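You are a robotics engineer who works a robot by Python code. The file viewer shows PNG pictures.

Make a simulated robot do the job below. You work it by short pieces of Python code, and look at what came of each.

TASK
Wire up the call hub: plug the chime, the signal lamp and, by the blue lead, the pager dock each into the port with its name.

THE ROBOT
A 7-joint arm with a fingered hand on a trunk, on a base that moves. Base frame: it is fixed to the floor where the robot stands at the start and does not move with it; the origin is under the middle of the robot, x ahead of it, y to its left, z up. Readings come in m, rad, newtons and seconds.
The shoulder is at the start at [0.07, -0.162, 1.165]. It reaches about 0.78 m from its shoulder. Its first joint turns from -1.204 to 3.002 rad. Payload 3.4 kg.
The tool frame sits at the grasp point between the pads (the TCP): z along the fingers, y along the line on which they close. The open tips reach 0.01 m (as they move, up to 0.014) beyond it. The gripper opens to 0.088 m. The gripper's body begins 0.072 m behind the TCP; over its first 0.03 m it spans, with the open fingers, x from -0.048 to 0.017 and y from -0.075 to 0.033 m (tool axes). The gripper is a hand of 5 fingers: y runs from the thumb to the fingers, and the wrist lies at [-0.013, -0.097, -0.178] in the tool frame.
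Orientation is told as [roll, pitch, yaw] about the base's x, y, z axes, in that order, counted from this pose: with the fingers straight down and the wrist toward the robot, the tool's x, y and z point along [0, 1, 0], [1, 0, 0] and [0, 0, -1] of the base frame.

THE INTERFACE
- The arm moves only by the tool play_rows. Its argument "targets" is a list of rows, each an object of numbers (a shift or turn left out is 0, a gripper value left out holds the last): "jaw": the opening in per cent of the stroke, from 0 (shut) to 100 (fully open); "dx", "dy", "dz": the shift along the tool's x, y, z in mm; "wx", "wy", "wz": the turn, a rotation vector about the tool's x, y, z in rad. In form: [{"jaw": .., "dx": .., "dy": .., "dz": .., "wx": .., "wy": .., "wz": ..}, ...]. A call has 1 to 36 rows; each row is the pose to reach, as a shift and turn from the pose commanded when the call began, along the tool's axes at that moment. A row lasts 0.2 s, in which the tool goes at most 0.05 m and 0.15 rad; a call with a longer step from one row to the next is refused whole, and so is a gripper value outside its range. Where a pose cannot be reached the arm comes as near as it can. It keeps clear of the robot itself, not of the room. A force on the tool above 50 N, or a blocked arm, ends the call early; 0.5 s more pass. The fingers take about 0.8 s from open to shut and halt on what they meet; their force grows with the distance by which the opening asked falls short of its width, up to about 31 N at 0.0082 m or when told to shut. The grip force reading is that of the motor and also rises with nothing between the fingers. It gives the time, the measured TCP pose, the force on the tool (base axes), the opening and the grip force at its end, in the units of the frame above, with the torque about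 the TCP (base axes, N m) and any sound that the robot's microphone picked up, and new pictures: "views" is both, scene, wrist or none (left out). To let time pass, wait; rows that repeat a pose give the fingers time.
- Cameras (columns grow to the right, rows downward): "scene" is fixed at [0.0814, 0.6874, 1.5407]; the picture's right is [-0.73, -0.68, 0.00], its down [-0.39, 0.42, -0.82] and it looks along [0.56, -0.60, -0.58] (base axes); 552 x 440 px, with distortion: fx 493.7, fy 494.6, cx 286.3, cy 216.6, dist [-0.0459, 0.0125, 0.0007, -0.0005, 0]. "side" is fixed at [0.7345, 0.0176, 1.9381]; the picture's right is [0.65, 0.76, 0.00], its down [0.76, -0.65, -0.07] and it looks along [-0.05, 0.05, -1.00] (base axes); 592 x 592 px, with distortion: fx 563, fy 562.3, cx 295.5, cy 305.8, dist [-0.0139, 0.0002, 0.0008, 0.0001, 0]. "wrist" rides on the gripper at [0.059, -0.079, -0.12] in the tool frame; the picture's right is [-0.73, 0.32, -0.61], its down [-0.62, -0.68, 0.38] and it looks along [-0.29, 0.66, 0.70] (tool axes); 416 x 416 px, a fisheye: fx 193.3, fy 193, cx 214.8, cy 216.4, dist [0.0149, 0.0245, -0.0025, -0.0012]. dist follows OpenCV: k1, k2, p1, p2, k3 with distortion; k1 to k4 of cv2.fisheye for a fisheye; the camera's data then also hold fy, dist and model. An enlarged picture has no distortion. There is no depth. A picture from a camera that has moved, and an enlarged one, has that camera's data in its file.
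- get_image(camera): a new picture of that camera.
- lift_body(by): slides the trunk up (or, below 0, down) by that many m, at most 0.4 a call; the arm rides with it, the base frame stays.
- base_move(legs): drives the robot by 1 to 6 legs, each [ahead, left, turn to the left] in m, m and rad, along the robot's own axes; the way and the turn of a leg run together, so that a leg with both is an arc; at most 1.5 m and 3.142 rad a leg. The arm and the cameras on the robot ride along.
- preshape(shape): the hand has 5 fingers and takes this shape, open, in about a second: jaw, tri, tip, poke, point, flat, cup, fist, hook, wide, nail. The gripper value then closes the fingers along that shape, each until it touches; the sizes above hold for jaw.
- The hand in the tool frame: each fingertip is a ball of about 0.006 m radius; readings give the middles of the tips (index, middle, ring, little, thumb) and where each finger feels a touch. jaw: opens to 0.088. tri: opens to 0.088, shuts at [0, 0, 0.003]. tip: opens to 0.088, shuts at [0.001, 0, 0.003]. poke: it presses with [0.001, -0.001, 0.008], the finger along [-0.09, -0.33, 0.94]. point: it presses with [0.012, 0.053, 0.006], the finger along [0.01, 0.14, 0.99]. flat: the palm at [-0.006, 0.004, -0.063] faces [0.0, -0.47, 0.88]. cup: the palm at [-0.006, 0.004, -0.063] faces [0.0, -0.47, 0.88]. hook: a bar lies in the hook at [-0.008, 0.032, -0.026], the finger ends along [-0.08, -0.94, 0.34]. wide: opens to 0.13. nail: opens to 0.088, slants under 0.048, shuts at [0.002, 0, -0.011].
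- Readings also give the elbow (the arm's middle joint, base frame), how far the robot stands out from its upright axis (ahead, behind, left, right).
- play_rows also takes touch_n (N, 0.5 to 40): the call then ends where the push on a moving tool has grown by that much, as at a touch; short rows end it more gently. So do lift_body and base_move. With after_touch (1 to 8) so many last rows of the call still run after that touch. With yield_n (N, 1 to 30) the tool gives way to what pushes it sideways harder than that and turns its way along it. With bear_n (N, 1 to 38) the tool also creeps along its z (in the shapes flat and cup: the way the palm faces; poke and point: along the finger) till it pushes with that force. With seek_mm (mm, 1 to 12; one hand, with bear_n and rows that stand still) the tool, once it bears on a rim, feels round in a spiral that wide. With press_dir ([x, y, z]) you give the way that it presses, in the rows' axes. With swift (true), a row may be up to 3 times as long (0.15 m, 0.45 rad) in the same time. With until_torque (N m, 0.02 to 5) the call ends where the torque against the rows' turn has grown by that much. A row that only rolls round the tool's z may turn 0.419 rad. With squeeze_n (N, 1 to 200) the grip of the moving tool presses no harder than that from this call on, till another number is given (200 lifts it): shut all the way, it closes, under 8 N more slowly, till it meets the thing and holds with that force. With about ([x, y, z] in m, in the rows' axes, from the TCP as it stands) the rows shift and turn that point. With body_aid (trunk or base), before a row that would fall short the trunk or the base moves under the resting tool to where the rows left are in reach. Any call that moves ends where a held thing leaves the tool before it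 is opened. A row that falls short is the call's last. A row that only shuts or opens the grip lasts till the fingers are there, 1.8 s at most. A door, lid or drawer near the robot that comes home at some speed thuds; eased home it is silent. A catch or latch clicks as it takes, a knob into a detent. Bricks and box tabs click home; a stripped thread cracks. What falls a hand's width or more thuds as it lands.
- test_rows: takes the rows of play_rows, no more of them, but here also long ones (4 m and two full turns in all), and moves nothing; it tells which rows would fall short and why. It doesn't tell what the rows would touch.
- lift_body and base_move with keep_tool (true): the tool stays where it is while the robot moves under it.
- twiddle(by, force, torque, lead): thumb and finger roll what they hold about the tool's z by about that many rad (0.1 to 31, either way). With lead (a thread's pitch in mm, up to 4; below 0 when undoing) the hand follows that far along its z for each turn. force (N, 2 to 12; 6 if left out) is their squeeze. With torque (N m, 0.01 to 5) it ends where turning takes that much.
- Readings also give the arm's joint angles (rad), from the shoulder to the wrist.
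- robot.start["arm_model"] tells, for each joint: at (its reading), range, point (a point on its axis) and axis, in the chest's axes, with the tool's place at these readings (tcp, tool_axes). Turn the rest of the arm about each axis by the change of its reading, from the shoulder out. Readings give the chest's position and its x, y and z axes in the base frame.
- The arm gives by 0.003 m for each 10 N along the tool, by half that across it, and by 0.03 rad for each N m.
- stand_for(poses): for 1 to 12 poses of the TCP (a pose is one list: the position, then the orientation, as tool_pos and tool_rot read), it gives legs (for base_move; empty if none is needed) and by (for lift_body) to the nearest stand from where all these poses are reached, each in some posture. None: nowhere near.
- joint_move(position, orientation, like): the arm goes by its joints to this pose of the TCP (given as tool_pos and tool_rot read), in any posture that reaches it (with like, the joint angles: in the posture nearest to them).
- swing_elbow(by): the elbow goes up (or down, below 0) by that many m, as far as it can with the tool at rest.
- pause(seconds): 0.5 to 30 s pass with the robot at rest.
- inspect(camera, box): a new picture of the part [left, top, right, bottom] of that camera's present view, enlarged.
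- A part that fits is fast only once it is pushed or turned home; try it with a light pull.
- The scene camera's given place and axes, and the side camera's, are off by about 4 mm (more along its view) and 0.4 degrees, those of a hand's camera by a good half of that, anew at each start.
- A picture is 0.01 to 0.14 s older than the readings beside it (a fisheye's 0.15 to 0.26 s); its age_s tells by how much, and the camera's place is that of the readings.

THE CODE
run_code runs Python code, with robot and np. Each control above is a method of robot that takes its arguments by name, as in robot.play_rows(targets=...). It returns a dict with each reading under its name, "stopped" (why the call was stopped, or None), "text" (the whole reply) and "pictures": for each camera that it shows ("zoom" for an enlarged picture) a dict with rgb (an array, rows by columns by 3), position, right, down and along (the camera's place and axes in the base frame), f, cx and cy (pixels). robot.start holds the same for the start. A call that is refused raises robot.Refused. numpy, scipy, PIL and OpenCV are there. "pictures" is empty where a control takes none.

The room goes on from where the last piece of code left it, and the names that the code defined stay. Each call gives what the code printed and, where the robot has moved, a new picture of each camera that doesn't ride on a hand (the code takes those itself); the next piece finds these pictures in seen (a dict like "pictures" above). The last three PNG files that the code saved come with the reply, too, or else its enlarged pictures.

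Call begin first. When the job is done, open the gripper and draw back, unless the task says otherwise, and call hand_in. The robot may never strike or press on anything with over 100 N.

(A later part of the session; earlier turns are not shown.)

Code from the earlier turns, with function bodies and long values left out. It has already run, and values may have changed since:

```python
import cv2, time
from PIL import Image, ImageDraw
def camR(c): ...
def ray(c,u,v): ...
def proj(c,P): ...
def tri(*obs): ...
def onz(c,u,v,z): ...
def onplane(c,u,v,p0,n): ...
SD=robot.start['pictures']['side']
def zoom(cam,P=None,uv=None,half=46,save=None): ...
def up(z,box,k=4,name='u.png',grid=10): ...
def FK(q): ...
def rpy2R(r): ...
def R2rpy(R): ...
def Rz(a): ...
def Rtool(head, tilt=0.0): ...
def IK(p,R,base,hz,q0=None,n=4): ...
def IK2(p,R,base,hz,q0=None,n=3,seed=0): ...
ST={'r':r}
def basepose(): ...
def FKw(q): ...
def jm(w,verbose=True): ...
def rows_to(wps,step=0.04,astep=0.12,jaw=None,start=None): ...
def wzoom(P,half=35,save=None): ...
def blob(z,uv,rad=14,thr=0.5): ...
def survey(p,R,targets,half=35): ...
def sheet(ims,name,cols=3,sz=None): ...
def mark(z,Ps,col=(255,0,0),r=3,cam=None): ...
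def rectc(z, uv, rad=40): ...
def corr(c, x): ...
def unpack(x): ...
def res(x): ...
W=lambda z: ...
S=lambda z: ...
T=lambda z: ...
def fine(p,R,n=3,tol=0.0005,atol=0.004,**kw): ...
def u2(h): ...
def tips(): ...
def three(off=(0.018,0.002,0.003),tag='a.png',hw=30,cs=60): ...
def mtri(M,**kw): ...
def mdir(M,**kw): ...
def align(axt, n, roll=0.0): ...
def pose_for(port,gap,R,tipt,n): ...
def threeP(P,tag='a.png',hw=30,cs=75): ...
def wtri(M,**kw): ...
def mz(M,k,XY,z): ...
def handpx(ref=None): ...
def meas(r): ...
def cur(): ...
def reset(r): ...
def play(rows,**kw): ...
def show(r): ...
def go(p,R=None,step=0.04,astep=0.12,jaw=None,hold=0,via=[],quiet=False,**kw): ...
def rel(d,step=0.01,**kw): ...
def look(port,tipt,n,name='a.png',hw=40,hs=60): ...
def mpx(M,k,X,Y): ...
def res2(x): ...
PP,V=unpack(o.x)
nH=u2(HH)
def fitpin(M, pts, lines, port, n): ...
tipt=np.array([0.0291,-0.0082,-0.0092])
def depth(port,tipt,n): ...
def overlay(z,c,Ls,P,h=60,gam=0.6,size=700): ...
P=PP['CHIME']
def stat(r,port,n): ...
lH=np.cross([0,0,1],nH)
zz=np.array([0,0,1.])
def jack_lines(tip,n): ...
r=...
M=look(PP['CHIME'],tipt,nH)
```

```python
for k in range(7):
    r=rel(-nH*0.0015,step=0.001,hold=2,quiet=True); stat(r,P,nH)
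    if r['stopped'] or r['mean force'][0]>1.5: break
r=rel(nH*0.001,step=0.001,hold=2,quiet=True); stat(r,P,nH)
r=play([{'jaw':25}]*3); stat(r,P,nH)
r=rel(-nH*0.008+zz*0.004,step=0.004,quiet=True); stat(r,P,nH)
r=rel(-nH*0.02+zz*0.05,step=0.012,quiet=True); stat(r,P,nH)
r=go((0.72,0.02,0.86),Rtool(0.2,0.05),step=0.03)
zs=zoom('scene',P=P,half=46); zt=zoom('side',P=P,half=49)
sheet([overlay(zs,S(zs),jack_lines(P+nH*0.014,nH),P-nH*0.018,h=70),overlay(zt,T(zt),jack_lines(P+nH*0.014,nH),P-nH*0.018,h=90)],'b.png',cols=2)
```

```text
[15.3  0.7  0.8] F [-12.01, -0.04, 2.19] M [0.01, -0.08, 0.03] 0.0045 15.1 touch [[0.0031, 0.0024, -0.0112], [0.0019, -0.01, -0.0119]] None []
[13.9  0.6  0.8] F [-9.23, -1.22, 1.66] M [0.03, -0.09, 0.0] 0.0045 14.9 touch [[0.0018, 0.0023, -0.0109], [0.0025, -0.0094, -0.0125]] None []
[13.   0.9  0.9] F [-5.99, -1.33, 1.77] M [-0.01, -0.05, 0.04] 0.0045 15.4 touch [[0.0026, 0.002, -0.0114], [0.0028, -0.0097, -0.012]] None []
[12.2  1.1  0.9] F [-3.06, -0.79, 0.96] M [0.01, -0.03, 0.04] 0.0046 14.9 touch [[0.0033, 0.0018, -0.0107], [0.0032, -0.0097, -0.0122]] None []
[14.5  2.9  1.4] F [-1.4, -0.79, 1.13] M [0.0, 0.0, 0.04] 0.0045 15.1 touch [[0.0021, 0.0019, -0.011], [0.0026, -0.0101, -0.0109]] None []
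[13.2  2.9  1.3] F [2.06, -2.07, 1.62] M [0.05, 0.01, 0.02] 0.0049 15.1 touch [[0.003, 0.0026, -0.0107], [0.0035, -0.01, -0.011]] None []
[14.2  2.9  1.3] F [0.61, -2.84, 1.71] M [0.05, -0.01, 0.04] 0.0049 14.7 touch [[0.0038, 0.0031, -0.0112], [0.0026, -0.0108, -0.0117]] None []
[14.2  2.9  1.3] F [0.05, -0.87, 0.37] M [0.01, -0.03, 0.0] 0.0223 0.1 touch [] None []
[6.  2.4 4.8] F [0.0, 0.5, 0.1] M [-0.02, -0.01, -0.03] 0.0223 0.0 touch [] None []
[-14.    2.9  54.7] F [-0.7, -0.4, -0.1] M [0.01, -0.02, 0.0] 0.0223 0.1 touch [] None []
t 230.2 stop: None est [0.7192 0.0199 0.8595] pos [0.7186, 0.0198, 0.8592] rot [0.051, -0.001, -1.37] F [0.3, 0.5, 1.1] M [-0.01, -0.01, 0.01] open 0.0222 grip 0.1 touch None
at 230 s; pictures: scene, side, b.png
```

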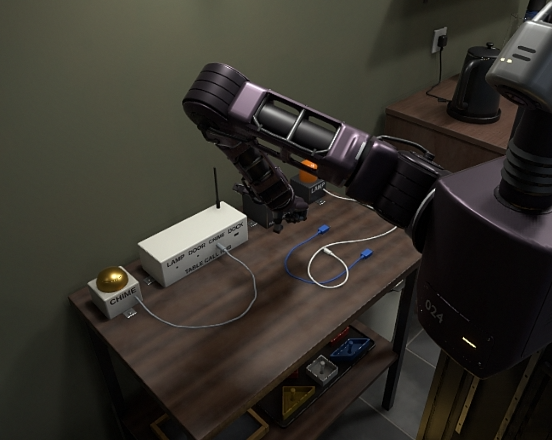

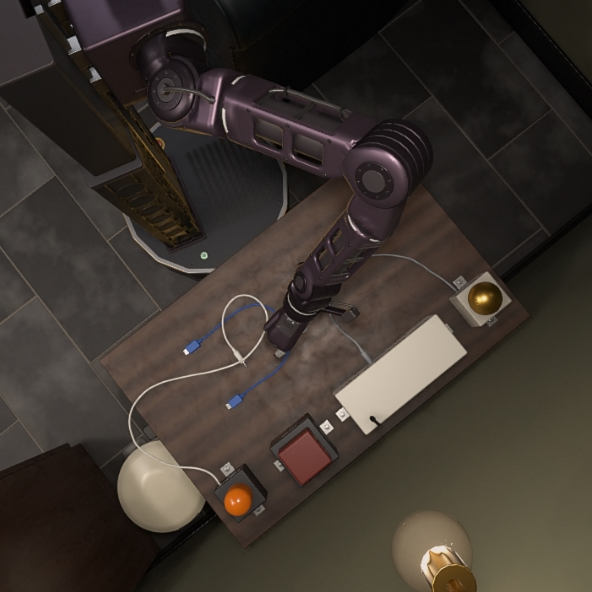

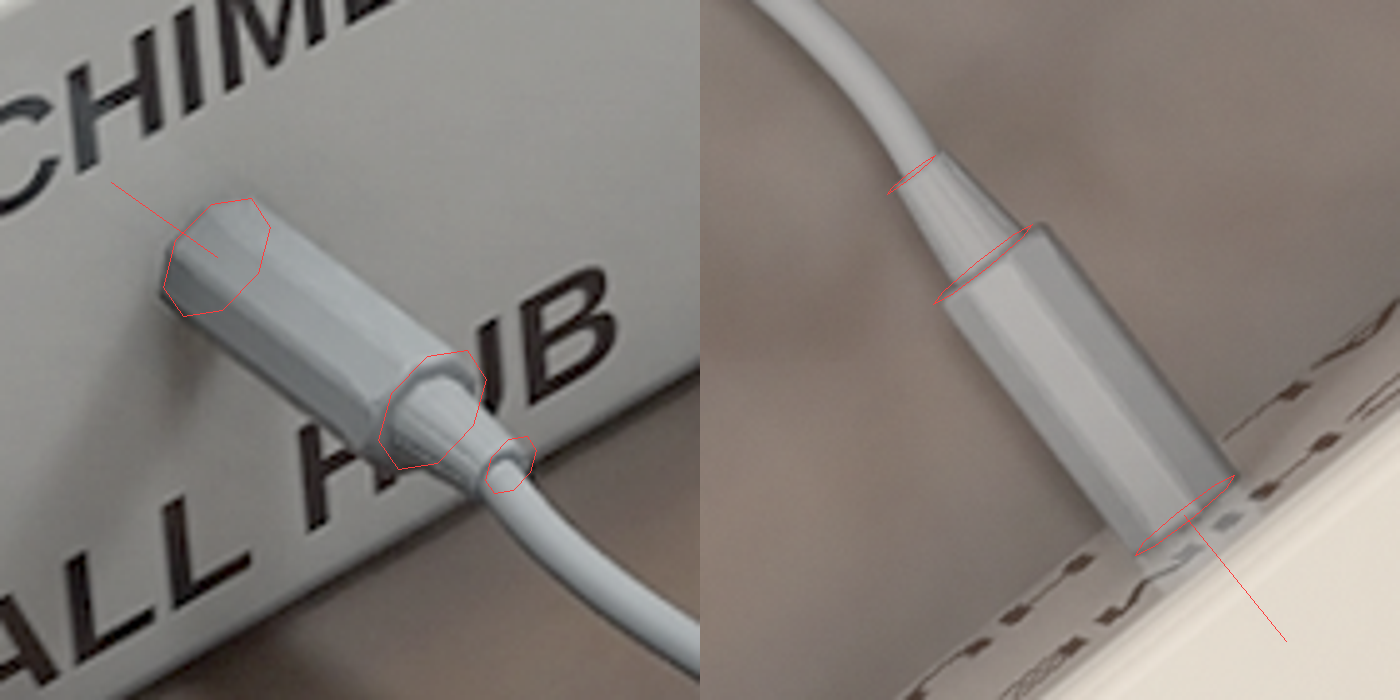

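```python
def ortho(z,c,x0,x1,y0,y1,zh=0.745,ppm=4000,grid=0.01,gam=0.7):
    # picture up = +x, left = +y
    H=int((x1-x0)*ppm);Wd=int((y1-y0)*ppm)
    X=x1-(np.arange(H)+.5)/ppm;Y=y1-(np.arange(Wd)+.5)/ppm
    G=np.stack(np.broadcast_arrays(X[:,None],Y[None,:],zh),-1).reshape(-1,3)
    uv=proj(c,G).reshape(H,Wd,2).astype(np.float32)
    im=cv2.remap(z['rgb'],uv[...,0],uv[...,1],cv2.INTER_CUBIC)
    im=Image.fromarray((255*(im/255.)**gam).astype(np.uint8)); d=ImageDraw.Draw(im)
    for x in np.arange(np.ceil(x0/grid),x1/grid)*grid:
        v=(x1-x)*ppm; d.line([(0,v),(8,v)],fill=(255,255,0)); d.text((10,v-5),'%.2f'%x,fill=(255,255,0))
    for y in np.arange(np.ceil(y0/grid),y1/grid)*grid:
        u=(y1-y)*ppm; d.line([(u,0),(u,8)],fill=(255,255,0)); d.text((u-12,10),'%.2f'%y,fill=(255,255,0))
    for x in np.arange(np.ceil(x0/grid),x1/grid)*grid:
        for y in np.arange(np.ceil(y0/grid),y1/grid)*grid:
            d.point([((y1-y)*ppm,(x1-x)*ppm)],fill=(255,255,0))
    return im
zt=zoom('side',P=(0.67,-0.08,0.745),half=49)
ortho(zt,T(zt),0.60,0.74,-0.15,0.0,ppm=5000).save('a.png')
ortho(SD,T(SD),0.47,0.98,-0.38,0.46,ppm=1400,grid=0.05).save('b.png')
zw=wzoom((0.68,-0.088,0.747),half=45,save='c.png')
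```

```text
at 230 s; pictures: a.png, b.png, c.png
```

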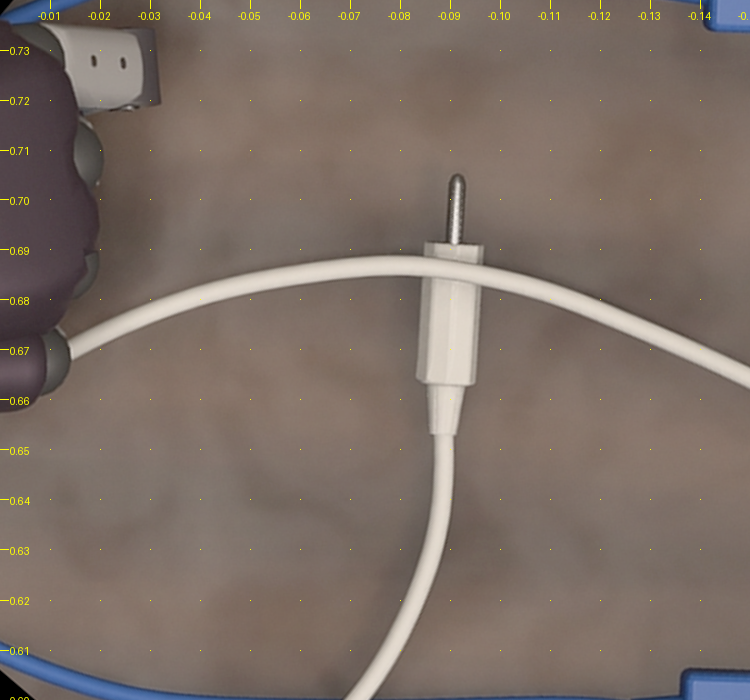

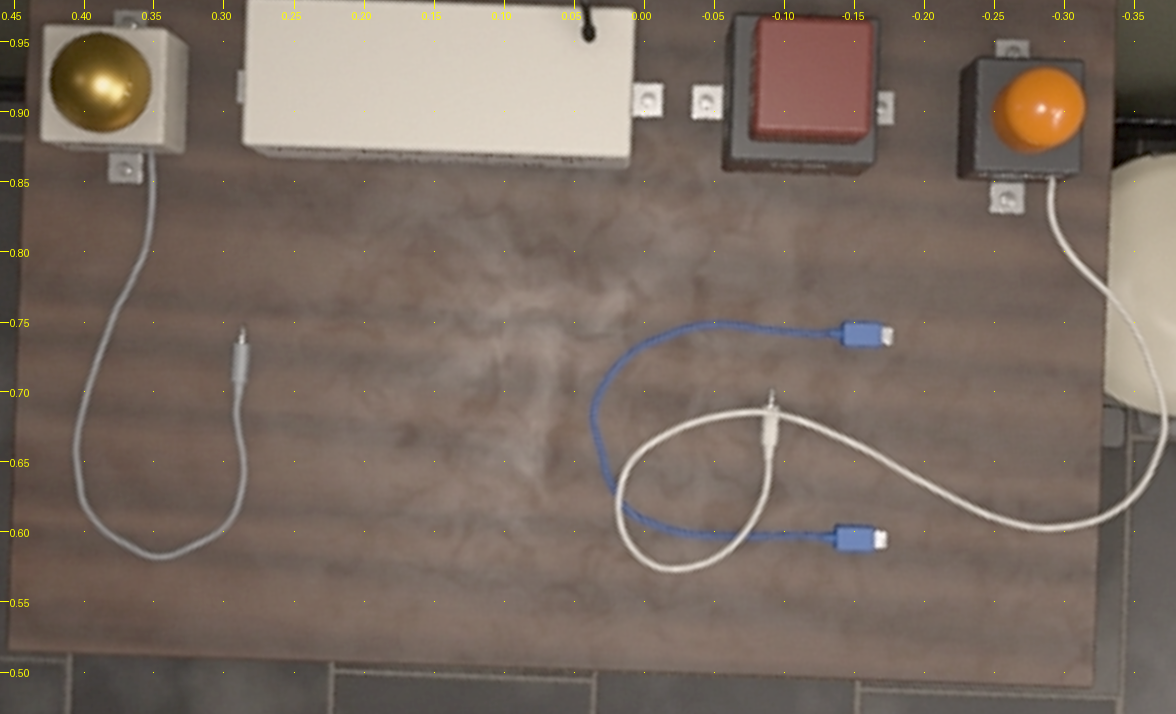

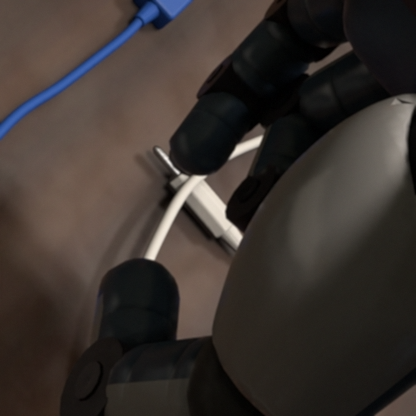

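```python
hd=-0.055; Rg=Rtool(hd,0.0); g=np.array([0.6695,-0.0893,0.745])
r=play([{'jaw':24}]*2,squeeze_n=200)
ft=np.array(ST['r']['fingertips']); mid=(ft[0]+ft[4])/2; print(mid,ST['r']['opening'])
pg=g-Rg@np.array([0.0018,-0.001,0])
go([pg[0],pg[1],0.80],Rg,step=0.03,hold=1); go([pg[0],pg[1],0.756],Rg,step=0.012,hold=2)
print(ST['r']['joint angles'])
M=threeP(g+[0.008,0,0],hw=40,cs=100)
```

```text
[ 0.0019 -0.0003 -0.0106] 0.0222
t 233.0 stop: None est [ 0.6659 -0.0906  0.7996] pos [0.6646, -0.0909, 0.7993] rot [0.001, 0.001, -1.629] F [-0.1, 0.5, 0.8] M [-0.03, 0.01, -0.03] open 0.0222 grip 0.1 touch None
t 234.2 stop: None est [ 0.6684 -0.089   0.7563] pos [0.6691, -0.0878, 0.7567] rot [0.001, 0.001, -1.629] F [0.56, -0.17, -0.42] M [0.01, -0.01, 0.03] open 0.0222 grip 0.0 touch None
[1.766, 1.182, 2.431, 1.857, 0.689, -0.183, -2.159]
at 234 s; pictures: scene, side, a.png
```

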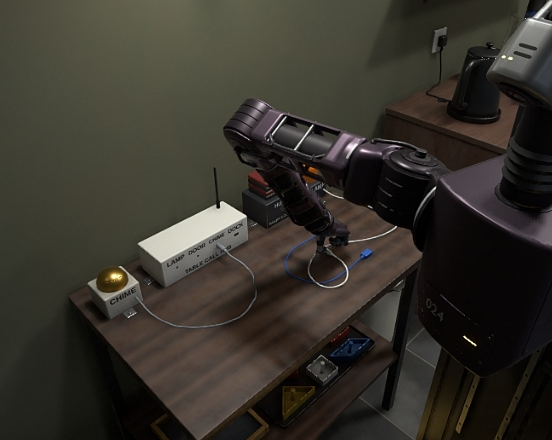

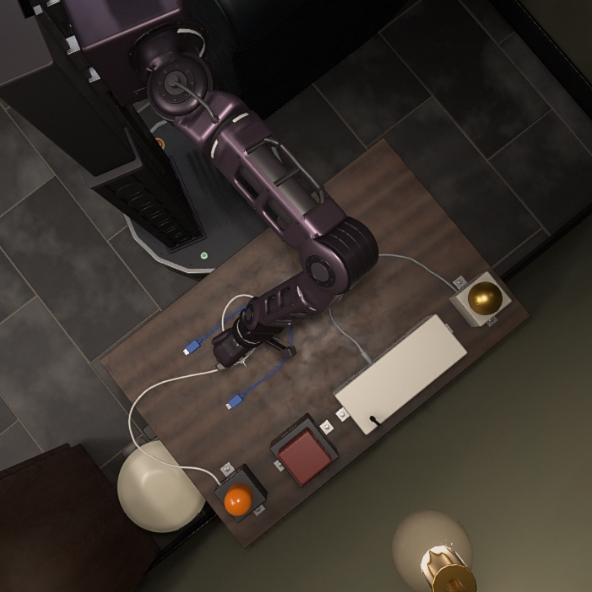

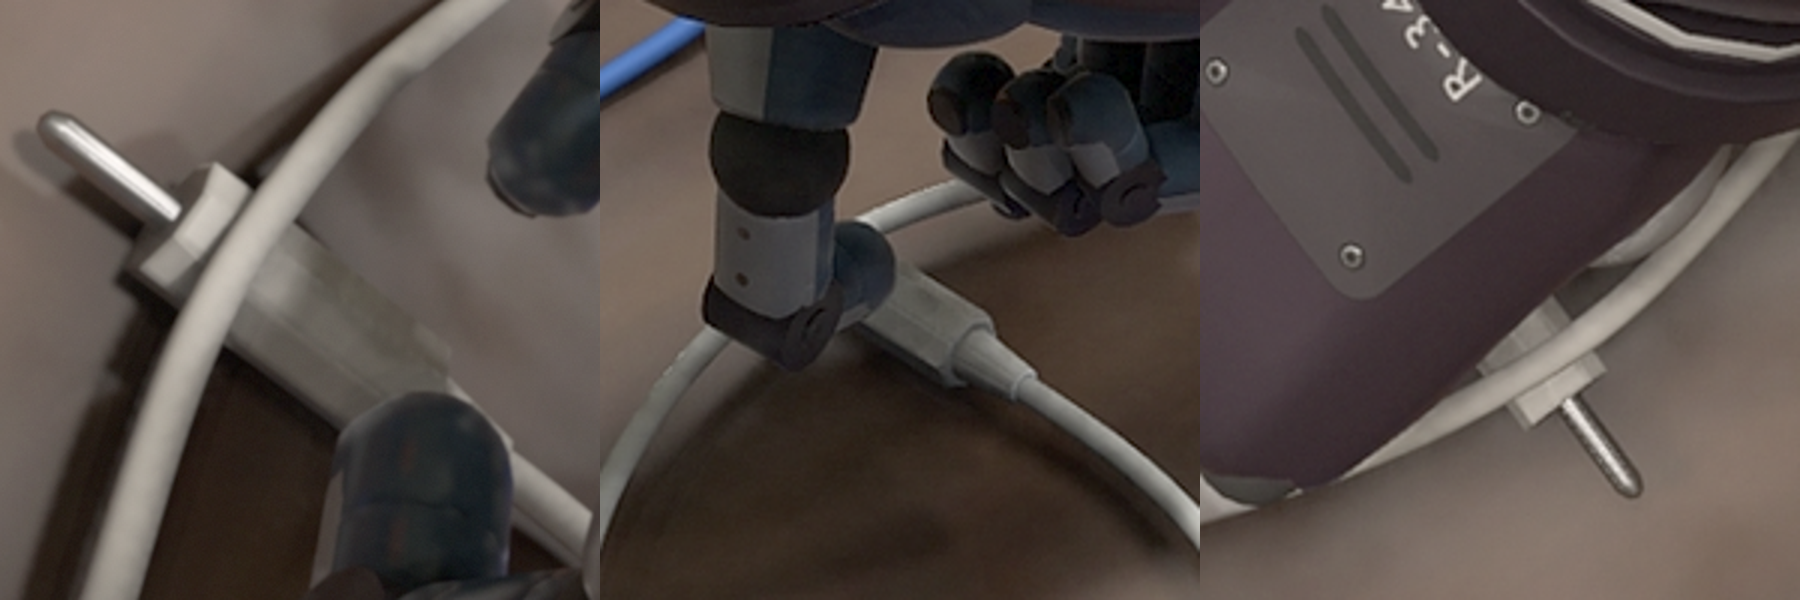

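```python
print(wtri(M,w=(42,120),t=(1637,494)), wtri(M,w=(500,462),s=(1025,388)))
go([pg[0],pg[1],0.742],Rg,step=0.004,hold=1)
r=go([pg[0],pg[1],0.731],Rg,step=0.001,touch_n=2.0)
M=threeP(g+[0.008,0,0],hw=40,cs=100)
```

```text
(array([ 0.7046, -0.0917,  0.7417]), [0.2, 0.2]) (array([ 0.6531, -0.0872,  0.7446]), [0.3, 0.3])
t 235.3 stop: None est [ 0.6679 -0.0898  0.7415] pos [0.6682, -0.0892, 0.7408] rot [0.001, 0.001, -1.627] F [0.1, -0.2, 0.2] M [0.01, 0.02, -0.01] open 0.0222 grip 0.1 touch None
t 237.7 stop: stopped in row 10: the force on the tool changed by as much as was asked; the commanded pose now lies on the row's line, as far along as the tool got est [ 0.6692 -0.091   0.7364] pos [0.6692, -0.091, 0.7364] rot [0.001, 0.001, -1.629] F [0.9, 0.5, 1.0] M [-0.03, 0.0, 0.05] open 0.0223 grip 0.0 touch [[0.0054, 0.0138, -0.004], None, None, None, None]
at 238 s; pictures: scene, side, a.png
```

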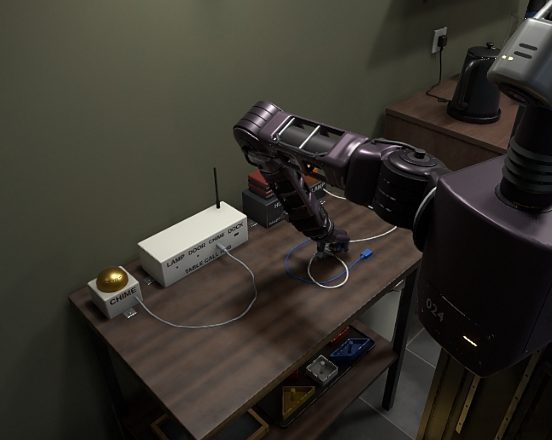

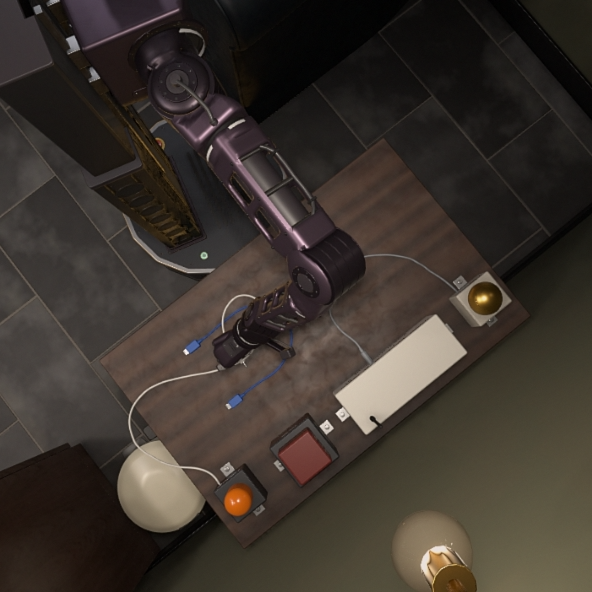

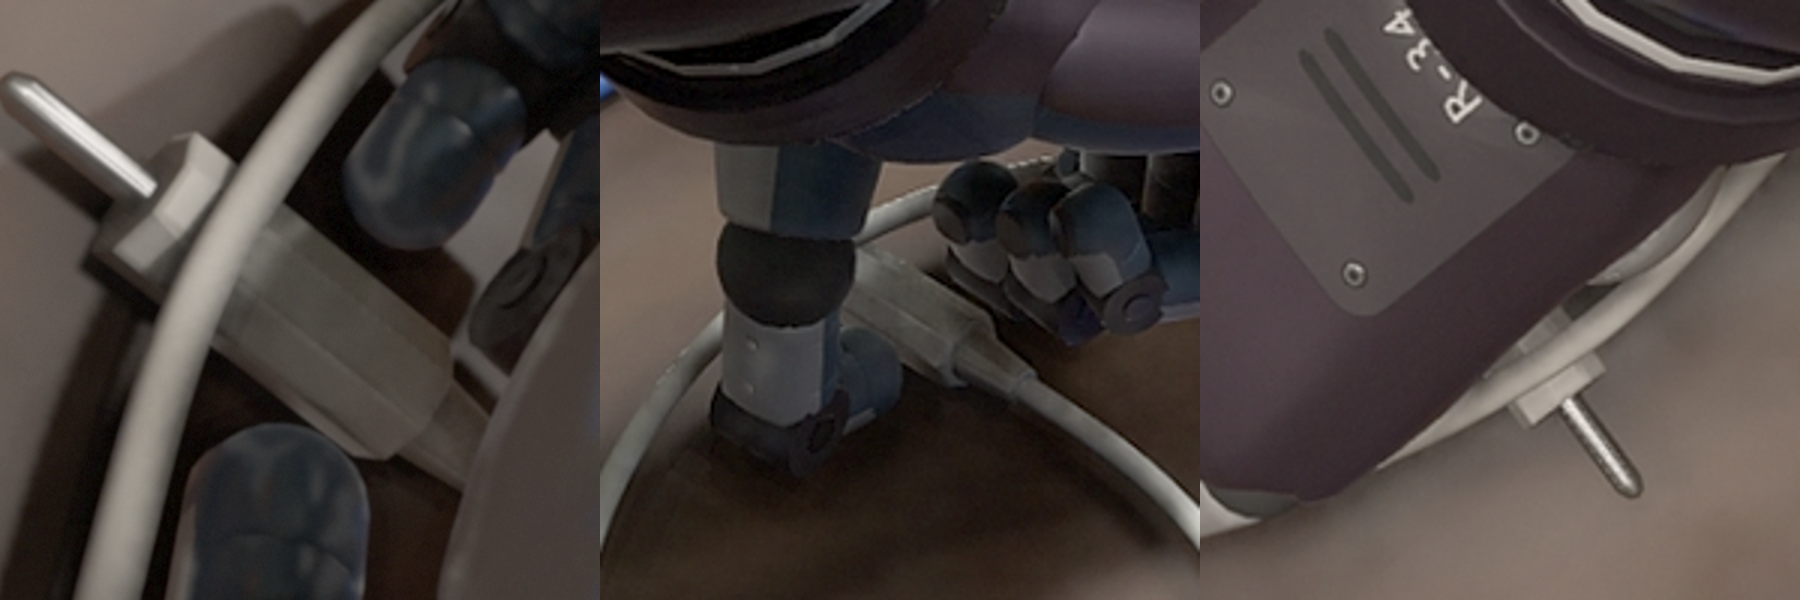

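```python
r=play([{}]*4,bear_n=3); show(r)
r=play([{'jaw':0}]*6,bear_n=3,squeeze_n=5); show(r); print(r['fingertips'])
r=rel([0,0,0.004],step=0.004,hold=1)
r=rel(-u2(hd)*0.032,step=0.005,hold=1)
M=three(off=(0.02,0,-0.011),hw=45,cs=100)
```

```text
t 238.7 stop: None est [ 0.668  -0.0913  0.735 ] pos [0.668, -0.0913, 0.735] rot [0.003, -0.001, -1.629] F [0.13, -0.89, 2.33] M [-0.01, -0.02, -0.03] open 0.021 grip 0.1 touch [[0.0052, 0.0127, -0.0045], None, None, None, None]
t 240.8 stop: None est [ 0.6688 -0.0895  0.7343] pos [0.6688, -0.0895, 0.7343] rot [0.003, -0.001, -1.629] F [-0.58, -0.25, 2.33] M [-0.03, -0.03, 0.0] open 0.0085 grip 5.4 touch [[0.0045, 0.0072, -0.0084], None, None, None, [0.0012, -0.0067, -0.012]]
[[0.0031, 0.0081, -0.0106], [-0.0063, -0.0026, -0.0476], [-0.0206, -0.0054, -0.0531], [-0.0298, -0.0059, -0.0569], [0.0023, -0.012, -0.0119]]
t 242.0 stop: None est [ 0.6683 -0.0903  0.7378] pos [0.6677, -0.0913, 0.7372] rot [0.001, 0.001, -1.629] F [0.6, 0.3, 0.0] M [-0.04, -0.03, -0.01] open 0.0075 grip 5.3 touch [[0.0032, 0.0057, -0.0106], None, None, None, [0.0022, -0.007, -0.0112]]
t 243.9 stop: None est [ 0.6354 -0.0895  0.7375] pos [0.6343, -0.0906, 0.7371] rot [0.001, 0.001, -1.629] F [0.9, -0.2, -0.4] M [-0.01, 0.0, 0.0] open 0.0075 grip 4.9 touch [[0.0034, 0.0042, -0.011], None, None, None, [0.0017, -0.0069, -0.0107]]
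at 244 s; pictures: scene, side, a.png
```

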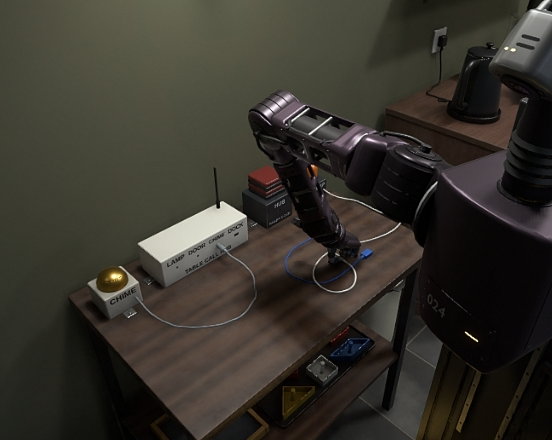

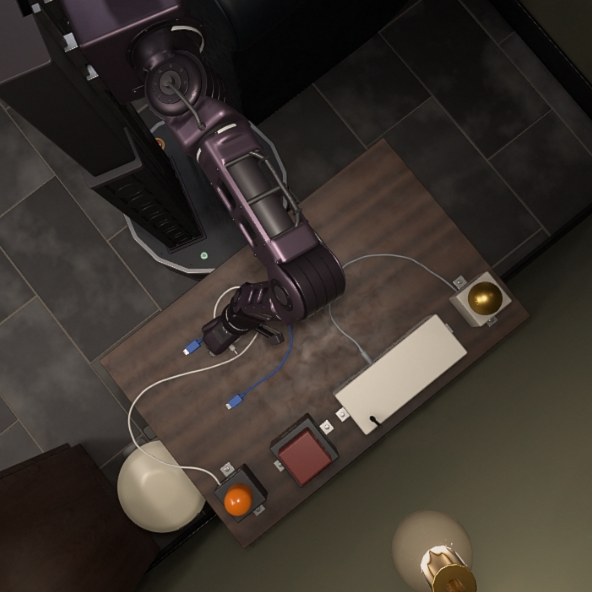

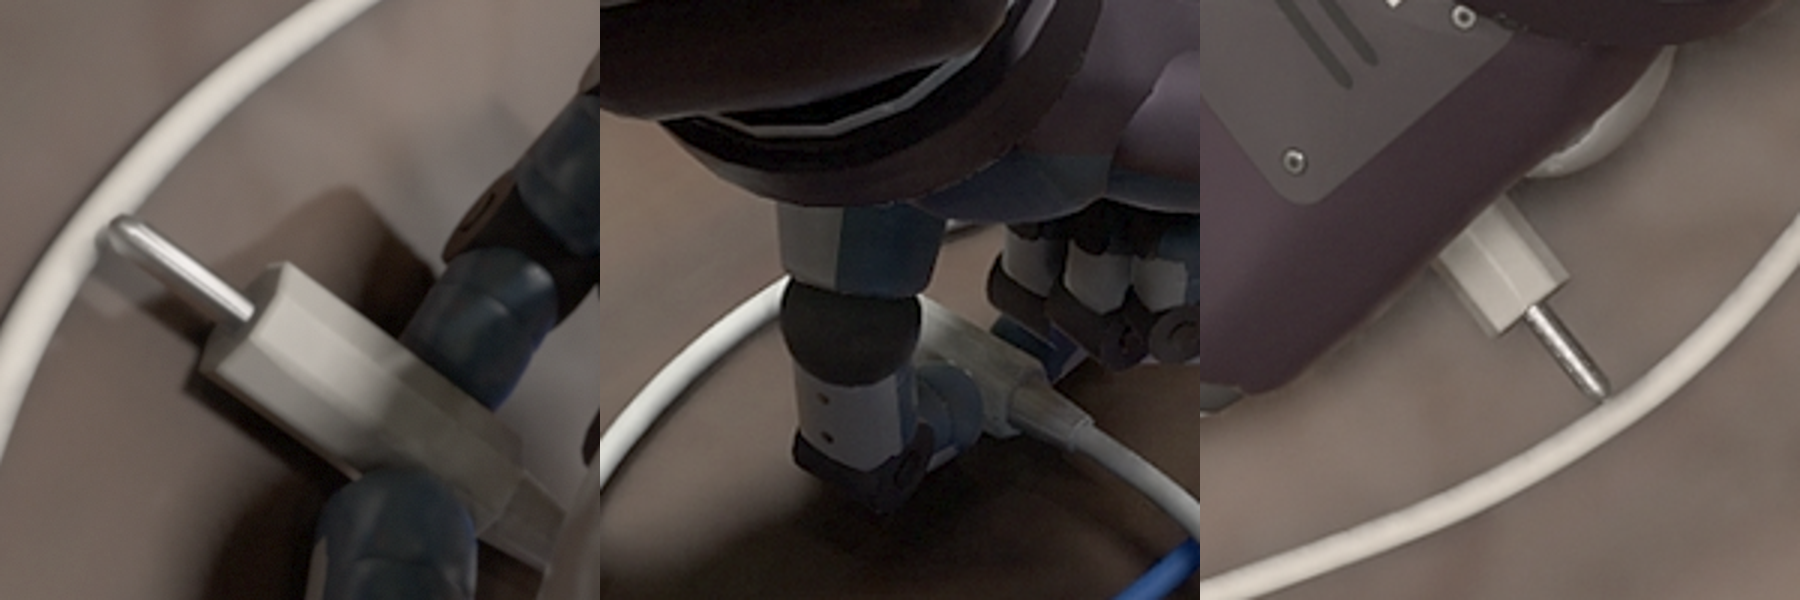

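```python
r=play([{'jaw':0}]*2,squeeze_n=8)
r=rel(-u2(hd)*0.008,step=0.004,quiet=True)
r=rel([0,0,0.04],step=0.008,hold=1); print(r['text'])
def wp(lst): return [(np.array(p),Rtool(h,0)) for p,h in lst]
path=wp([((0.61,-0.07,0.82),-0.8),((0.60,-0.02,0.83),-1.57),((0.60,0.06,0.83),-2.4),((0.61,0.12,0.83),-3.14),((0.62,0.17,0.82),-3.9),((0.62,0.22,0.80),-4.7)])
rows=rows_to(path,step=0.05,astep=0.2); print(len(rows)); print(robot.test_rows(targets=rows)['text'])
```

```text
t 247.1 stop: None est [ 0.627  -0.0895  0.777 ] pos [0.6268, -0.0905, 0.7767] rot [0.001, 0.001, -1.629] F [-0.1, 0.4, -0.3] M [-0.01, 0.0, -0.03] open 0.0069 grip 8.1 touch [[0.0023, 0.0046, -0.0104], None, None, None, [0.0029, -0.008, -0.0114]]
t: 247.1
tool_pos: [0.6268, -0.0905, 0.7767]
tool_rot: [0.001, 0.001, -1.629]
contact_force: [-0.1, 0.4, -0.3]
moment: [-0.01, 0.0, -0.03]
opening: 0.0069
grip_force: 8.1
shape: nail
fingertips: [[0.0023, 0.0082, -0.0109], [-0.0072, -0.0019, -0.0494], [-0.0209, -0.0039, -0.0542], [-0.0309, -0.0053, -0.0593], [0.0033, -0.0125, -0.0124]]
touch: [[0.0023, 0.0046, -0.0104], -, -, -, [0.0029, -0.008, -0.0114]]
joint angles: [2.049, 1.295, 2.274, 2.002, 0.66, -0.403, -2.231]
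elbow: [0.6765, 0.1055, 1.1953]
joints allow a turn about the tool's z of: [0.175, -2.269]
trunk travel left (down, up): [-0.657, 0.283]
robot x, y, heading: [0.1918, 0.1097, 1.284]
stands out: [0.261, 0.261, 0.261, 0.53]
chest position: [0.1946, 0.1085, 1.1809]
chest axes: [[0.2889, 0.9574, 0.0005], [-0.9573, 0.2889, 0.0026], [0.0023, -0.0013, 1.0]]
26
would fall short: row 18, 19, 20, 21, 22, 23, 24, 25, 26 (row 18: joint 3, 4 at its end (1 is at the shoulder); short by 0.004 m and 1.885 rad; another posture of the arm reaches the last pose; with body_aid the robot looks for a place from which the rows are in reach)
fingertips at the last pose, as now bent (base frame): [[0.627, 0.224, 0.811], [0.618, 0.214, 0.849], [0.616, 0.2, 0.855], [0.615, 0.19, 0.859], [0.608, 0.224, 0.812]]
at 247 s; pictures: scene, side
```

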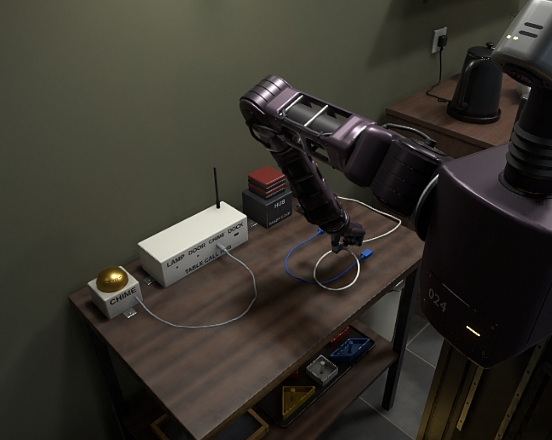

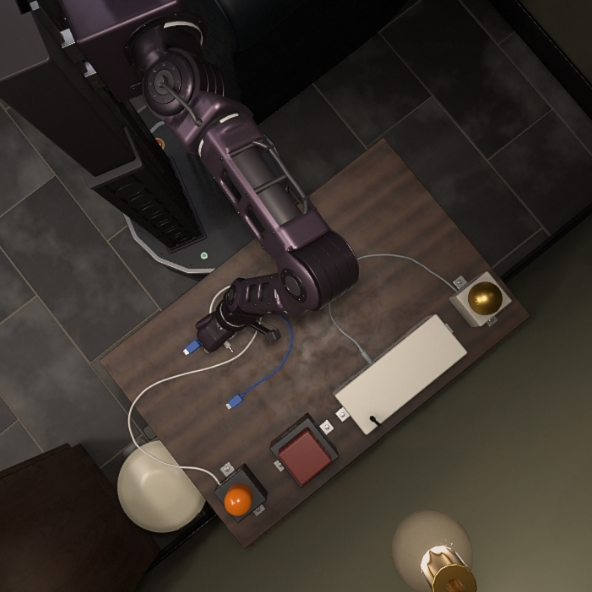

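```python
r=go((0.65,-0.05,0.88),Rtool(0.0,0.0),step=0.015)
r=go((0.72,0.10,0.95),Rtool(0.2,0.0),step=0.015,hold=1); print(r['joint angles'])
```

```text
t 249.2 stop: None est [ 0.6503 -0.0496  0.8802] pos [0.6506, -0.0492, 0.8804] rot [-0.001, 0.003, -1.57] F [-1.1, -0.1, -0.5] M [-0.02, -0.01, 0.01] open 0.0069 grip 8.1 touch [[0.0037, 0.004, -0.0099], None, None, None, [0.0031, -0.0076, -0.0113]]
t 252.1 stop: None est [0.7194 0.1015 0.9492] pos [0.7189, 0.1025, 0.9486] rot [-0.002, 0.002, -1.369] F [0.1, -0.2, -0.1] M [-0.02, -0.02, 0.03] open 0.0066 grip 7.8 touch [[0.0022, 0.0047, -0.0104], None, None, None, [0.0024, -0.0084, -0.0109]]
[2.053, 0.316, 2.032, 2.128, 0.632, 0.304, -2.063]
at 252 s; pictures: scene, side
```

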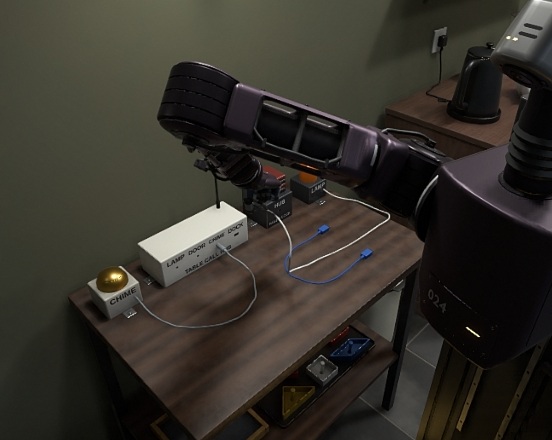

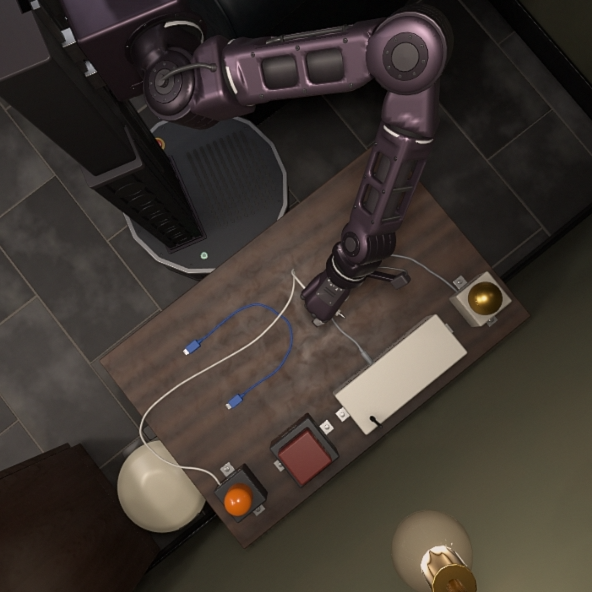

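```python
r=go((0.74,0.21,0.87),Rtool(0.3,0.0),step=0.015)
r=go((0.77,0.23,0.785),Rtool(0.45,0.05),step=0.012,hold=2); print(r['fingertips'])
M=three(off=(0.018,-0.002,-0.011),hw=40,cs=75)
```

```text
t 254.7 stop: None est [0.7391 0.21   0.8695] pos [0.7384, 0.21, 0.8692] rot [-0.003, -0.007, -1.269] F [-0.7, 0.5, 0.5] M [0.0, 0.0, -0.01] open 0.0066 grip 8.2 touch [[0.0025, 0.0034, -0.0101], None, None, None, [0.0026, -0.0077, -0.0109]]
t 256.7 stop: None est [0.7702 0.2309 0.7859] pos [0.7703, 0.2315, 0.7865] rot [0.05, 0.0, -1.123] F [-0.14, -0.08, -0.32] M [-0.02, 0.01, 0.03] open 0.0066 grip 8.1 touch [[0.0031, 0.0042, -0.0103], None, None, None, [0.002, -0.008, -0.0115]]
[[0.0024, 0.0073, -0.0118], [-0.0072, -0.0019, -0.0494], [-0.0209, -0.0039, -0.0542], [-0.0311, -0.005, -0.0599], [0.0023, -0.0119, -0.0111]]
at 257 s; pictures: scene, side, a.png
```

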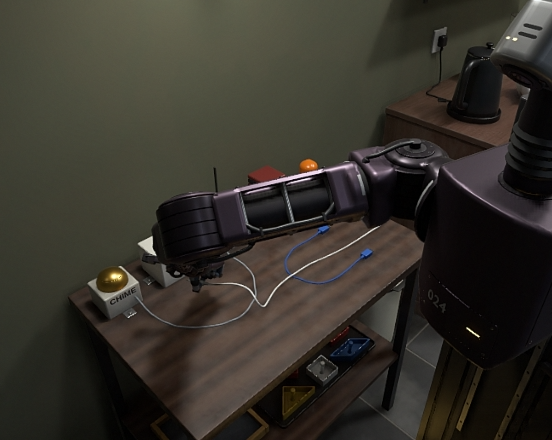

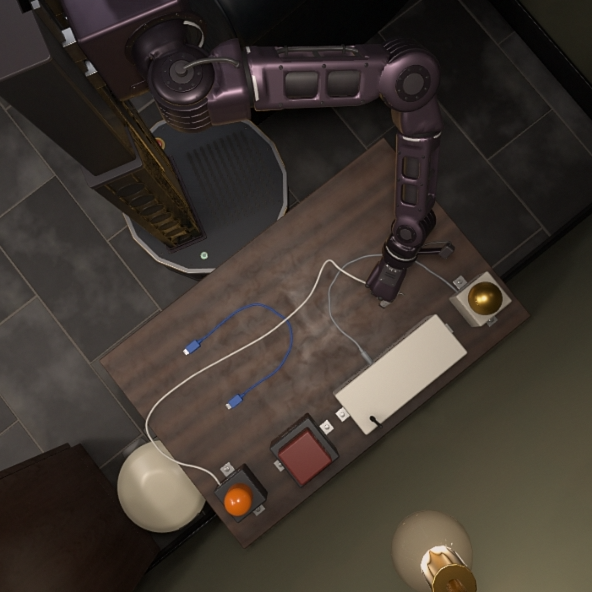

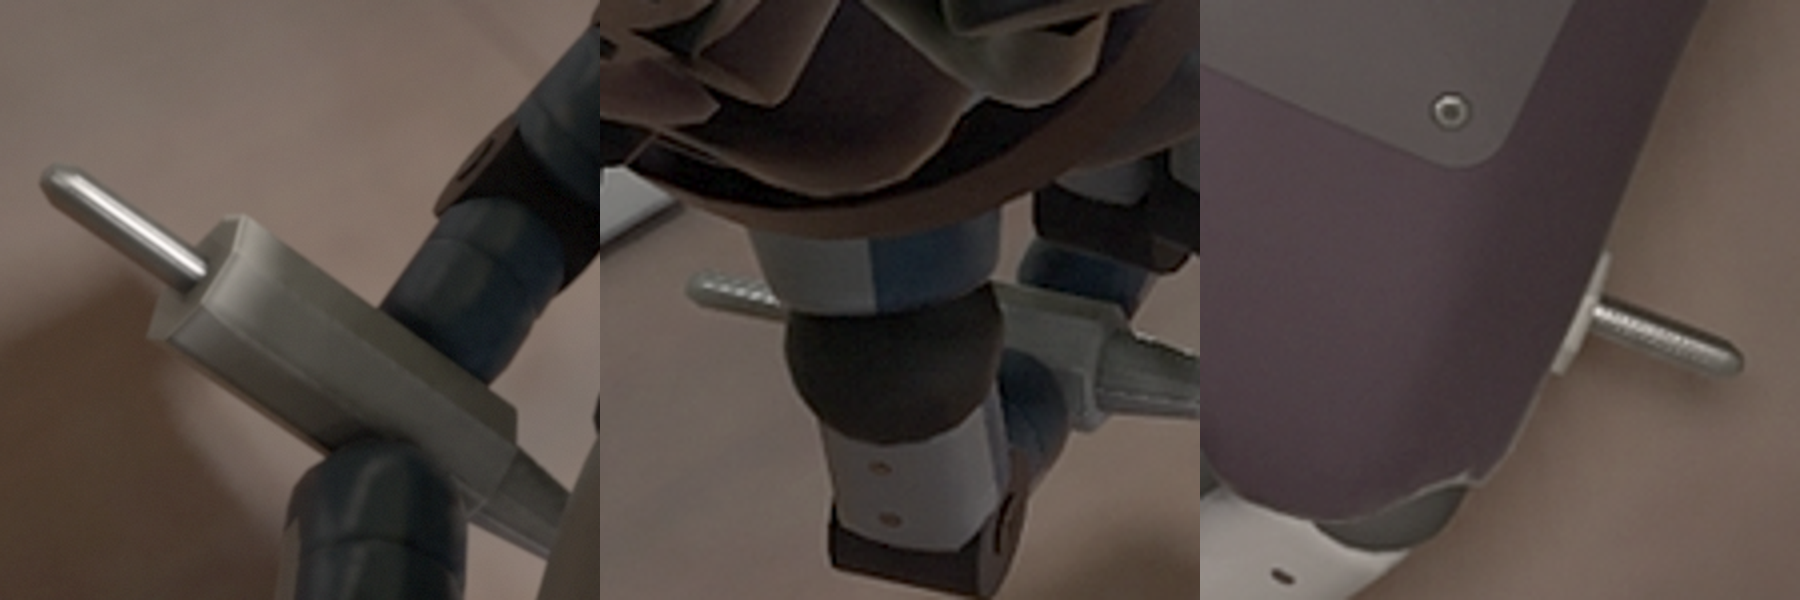

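```python
P=PP['LAMP']
f=fitpin(M,dict(w=(44,174),s=(685,285),t=(1745,362)),dict(w=((44,174),(553,520)),s=((685,285),(1199,385)),t=((1745,362),(1592,314))),P,nH); print(f)
print(fitpin(M,dict(w=(44,174),s=(685,285)),dict(w=((44,174),(553,520)),s=((685,285),(1199,385))),P,nH))
tipt=f['tool']; axt=f['dirtool']
Ri,x=align(axt,nH); print(x)
go(pose_for(P,0.04,Ri,tipt,nH)+[0,0,0.004],Ri,step=0.008,astep=0.06)
go(pose_for(P,0.014,Ri,tipt,nH),Ri,step=0.005,hold=2); print(ST['r']['joint angles'])
M=look(P,tipt,nH,hs=75)
```

```text
{'P': array([0.8023, 0.2526, 0.7968]), 'off': array([-65.8879,  19.4439,  17.0622]), 'res': np.float64(0.4175142197374304), 'tool': array([ 0.0389, -0.0056, -0.009 ]), 'dir': array([0.8346, 0.5467, 0.0676]), 'dirtool': array([ 0.9951, -0.0974, -0.0179])}
{'P': array([0.8027, 0.2521, 0.7962]), 'off': array([-65.516 ,  18.991 ,  16.4394]), 'res': np.float64(0.274769528065294), 'tool': array([ 0.039 , -0.0051, -0.0084]), 'dir': array([0.8579, 0.5135, 0.0185]), 'dirtool': array([ 0.9979, -0.0573,  0.0314])}
[-0.131 -0.018]
t 259.1 stop: None est [0.7883 0.2311 0.7759] pos [0.7884, 0.2305, 0.7763] rot [-0.014, -0.002, -1.702] F [0.5, 0.1, -0.4] M [0.0, 0.01, 0.01] open 0.0066 grip 8.6 touch [[0.0031, 0.0044, -0.0098], None, None, None, [0.0021, -0.008, -0.0109]]
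t 260.8 stop: None est [0.8144 0.2316 0.7718] pos [0.8148, 0.2323, 0.7723] rot [-0.016, 0.0, -1.7] F [0.17, -0.51, 0.07] M [-0.03, 0.03, 0.02] open 0.0066 grip 7.9 touch [[0.0029, 0.0038, -0.0102], None, None, None, [0.002, -0.0077, -0.0114]]
[1.278, 0.466, 2.231, 0.864, 0.714, 1.155, -1.196]
at 261 s; pictures: scene, side, a.png
```

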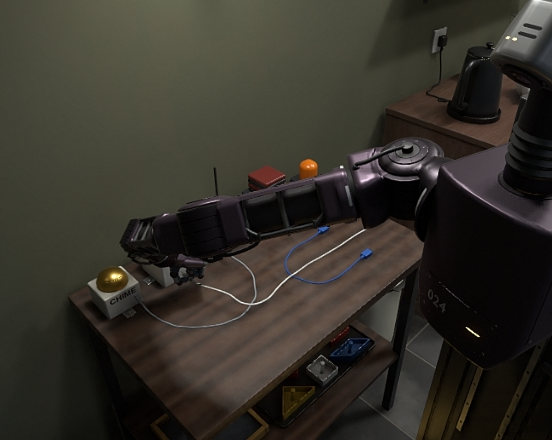

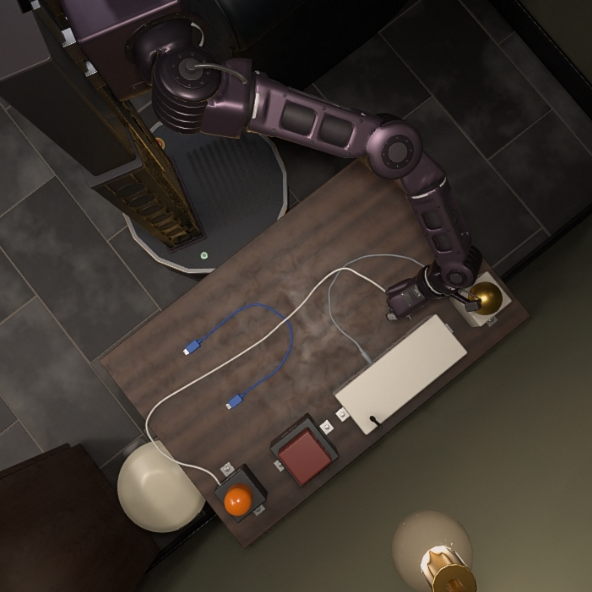

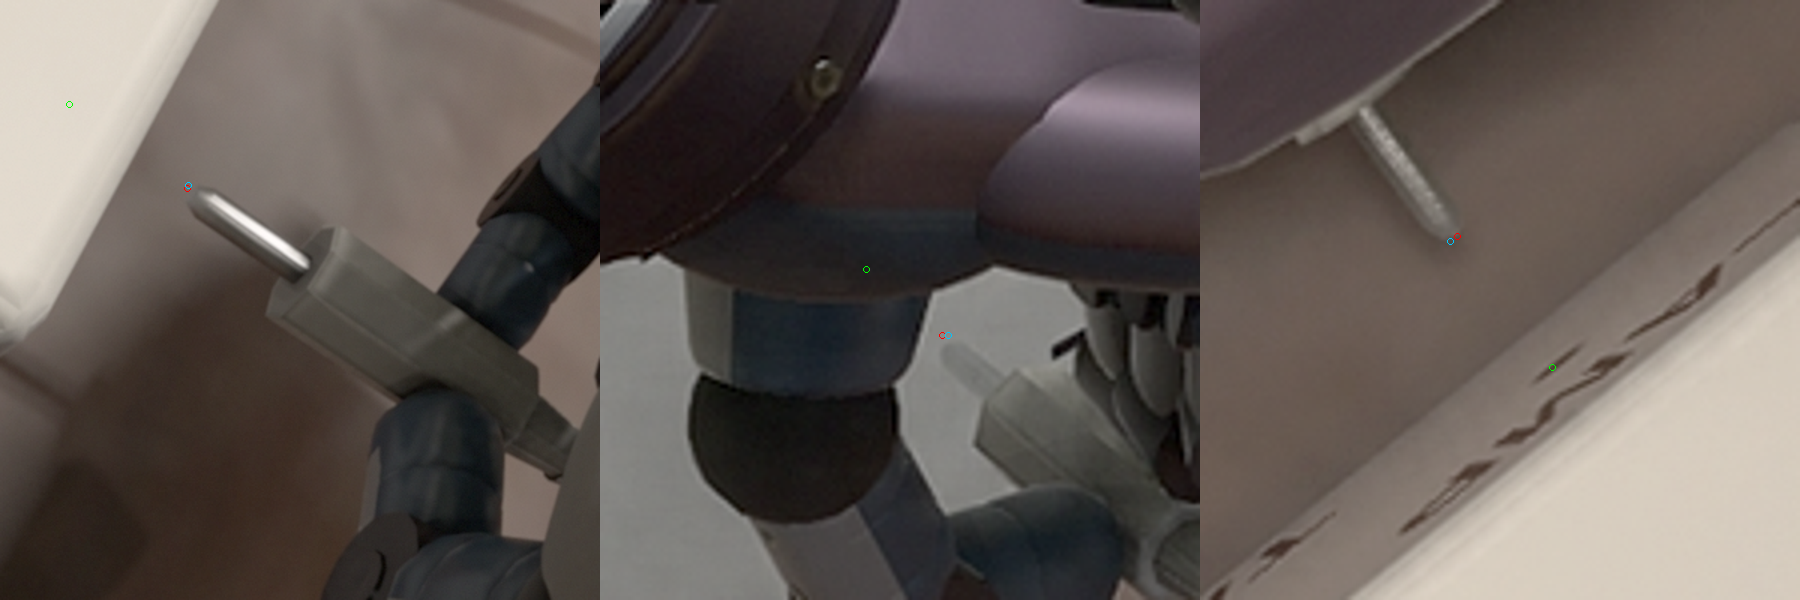

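```python
f=fitpin(M,dict(w=(190,194),s=(941,346),t=(1456,238)),dict(w=((190,194),(565,452)),s=((941,346),(1190,555)),t=((1456,238),(1360,112))),P,nH); print(f)
print(fitpin(M,dict(s=(941,346),t=(1456,238)),dict(s=((941,346),(1190,555)),t=((1456,238),(1360,112))),P,nH))
print(fitpin(M,dict(w=(190,194),t=(1456,238)),dict(w=((190,194),(565,452)),t=((1456,238),(1360,112))),P,nH))
print(fitpin(M,dict(w=(190,194),s=(941,346)),dict(w=((190,194),(565,452)),s=((941,346),(1190,555))),P,nH))
print('port seen',onplane(T(M['t']),*mpx(M,'t',1555,365),P,np.array([0,0,1.]))-P)
```

```text
{'P': array([0.8535, 0.2322, 0.7795]), 'off': array([-13.9972,   0.7961,  -0.2903]), 'res': np.float64(0.29072777110372705), 'tool': array([ 0.0386, -0.0057, -0.0083]), 'dir': array([ 0.9993, -0.027 , -0.0243]), 'dirtool': array([ 0.9975, -0.0697,  0.0073])}
{'P': array([0.8539, 0.2322, 0.7789]), 'off': array([-13.6114,   0.8004,  -0.8846]), 'res': np.float64(0.046913522738556424), 'tool': array([ 0.039 , -0.0058, -0.0077]), 'dir': array([ 0.9993, -0.027 , -0.0245]), 'dirtool': array([ 0.9975, -0.0697,  0.0075])}
{'P': array([0.8535, 0.2321, 0.7798]), 'off': array([-13.9875,   0.6799,   0.0699]), 'res': np.float64(0.23914295785465445), 'tool': array([ 0.0386, -0.0056, -0.0086]), 'dir': array([ 0.9993, -0.0271, -0.0242]), 'dirtool': array([ 0.9975, -0.0696,  0.0072])}
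{'P': array([0.8533, 0.2325, 0.7797]), 'off': array([-14.2431,   1.0111,  -0.0649]), 'res': np.float64(0.21796605787230416), 'tool': array([ 0.0383, -0.0059, -0.0085]), 'dir': array([ 0.9994, -0.0257, -0.0221]), 'dirtool': array([ 0.9975, -0.071 ,  0.0051])}
port seen [-0.0001  0.0003 -0.    ]
at 261 s; pictures: none, as the robot has not moved
```

```python
tipt=np.array([0.0387,-0.0055,-0.0081]); axt=np.array([0.9975,-0.070,0.007])
Ri,x=align(axt,nH); print(x)
go(pose_for(P,0.005,Ri,tipt,nH),Ri,step=0.003,astep=0.02,hold=2)
r=go(pose_for(P,-0.008,Ri,tipt,nH),Ri,step=0.001,touch_n=3); stat(r,P,nH)
M=look(P,tipt,nH,hs=75)
```

```text
[-0.1034  0.007 ]
t 262.1 stop: None est [0.8237 0.2296 0.771 ] pos [0.8241, 0.2296, 0.7704] rot [0.011, 0.001, -1.674] F [0.24, -0.15, -0.43] M [0.0, 0.04, 0.02] open 0.0066 grip 8.1 touch [[0.0031, 0.0042, -0.0098], None, None, None, [0.0022, -0.008, -0.0114]]
t 264.4 stop: stopped in row 9: the force on the tool changed by as much as was asked; the commanded pose now lies on the row's line, as far along as the tool got est [0.8306 0.229  0.7714] pos [0.8306, 0.229, 0.7714] rot [0.011, 0.001, -1.674] F [0.4, -0.8, 0.8] M [-0.03, 0.02, 0.02] open 0.0066 grip 7.8 touch [[0.0029, 0.0047, -0.0104], None, None, None, [0.0026, -0.0079, -0.0109]]
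[ 2.1 -0.4  0.2] F [0.4, -0.8, 0.8] M [-0.03, 0.02, 0.02] 0.0066 7.8 touch [[0.0029, 0.0047, -0.0104], [0.0026, -0.0079, -0.0109]] stopped in row 9: the force on the tool changed by as much as was asked; the commanded pose now lies on the row's line, as far along as the tool got []
at 264 s; pictures: scene, side, a.png
```

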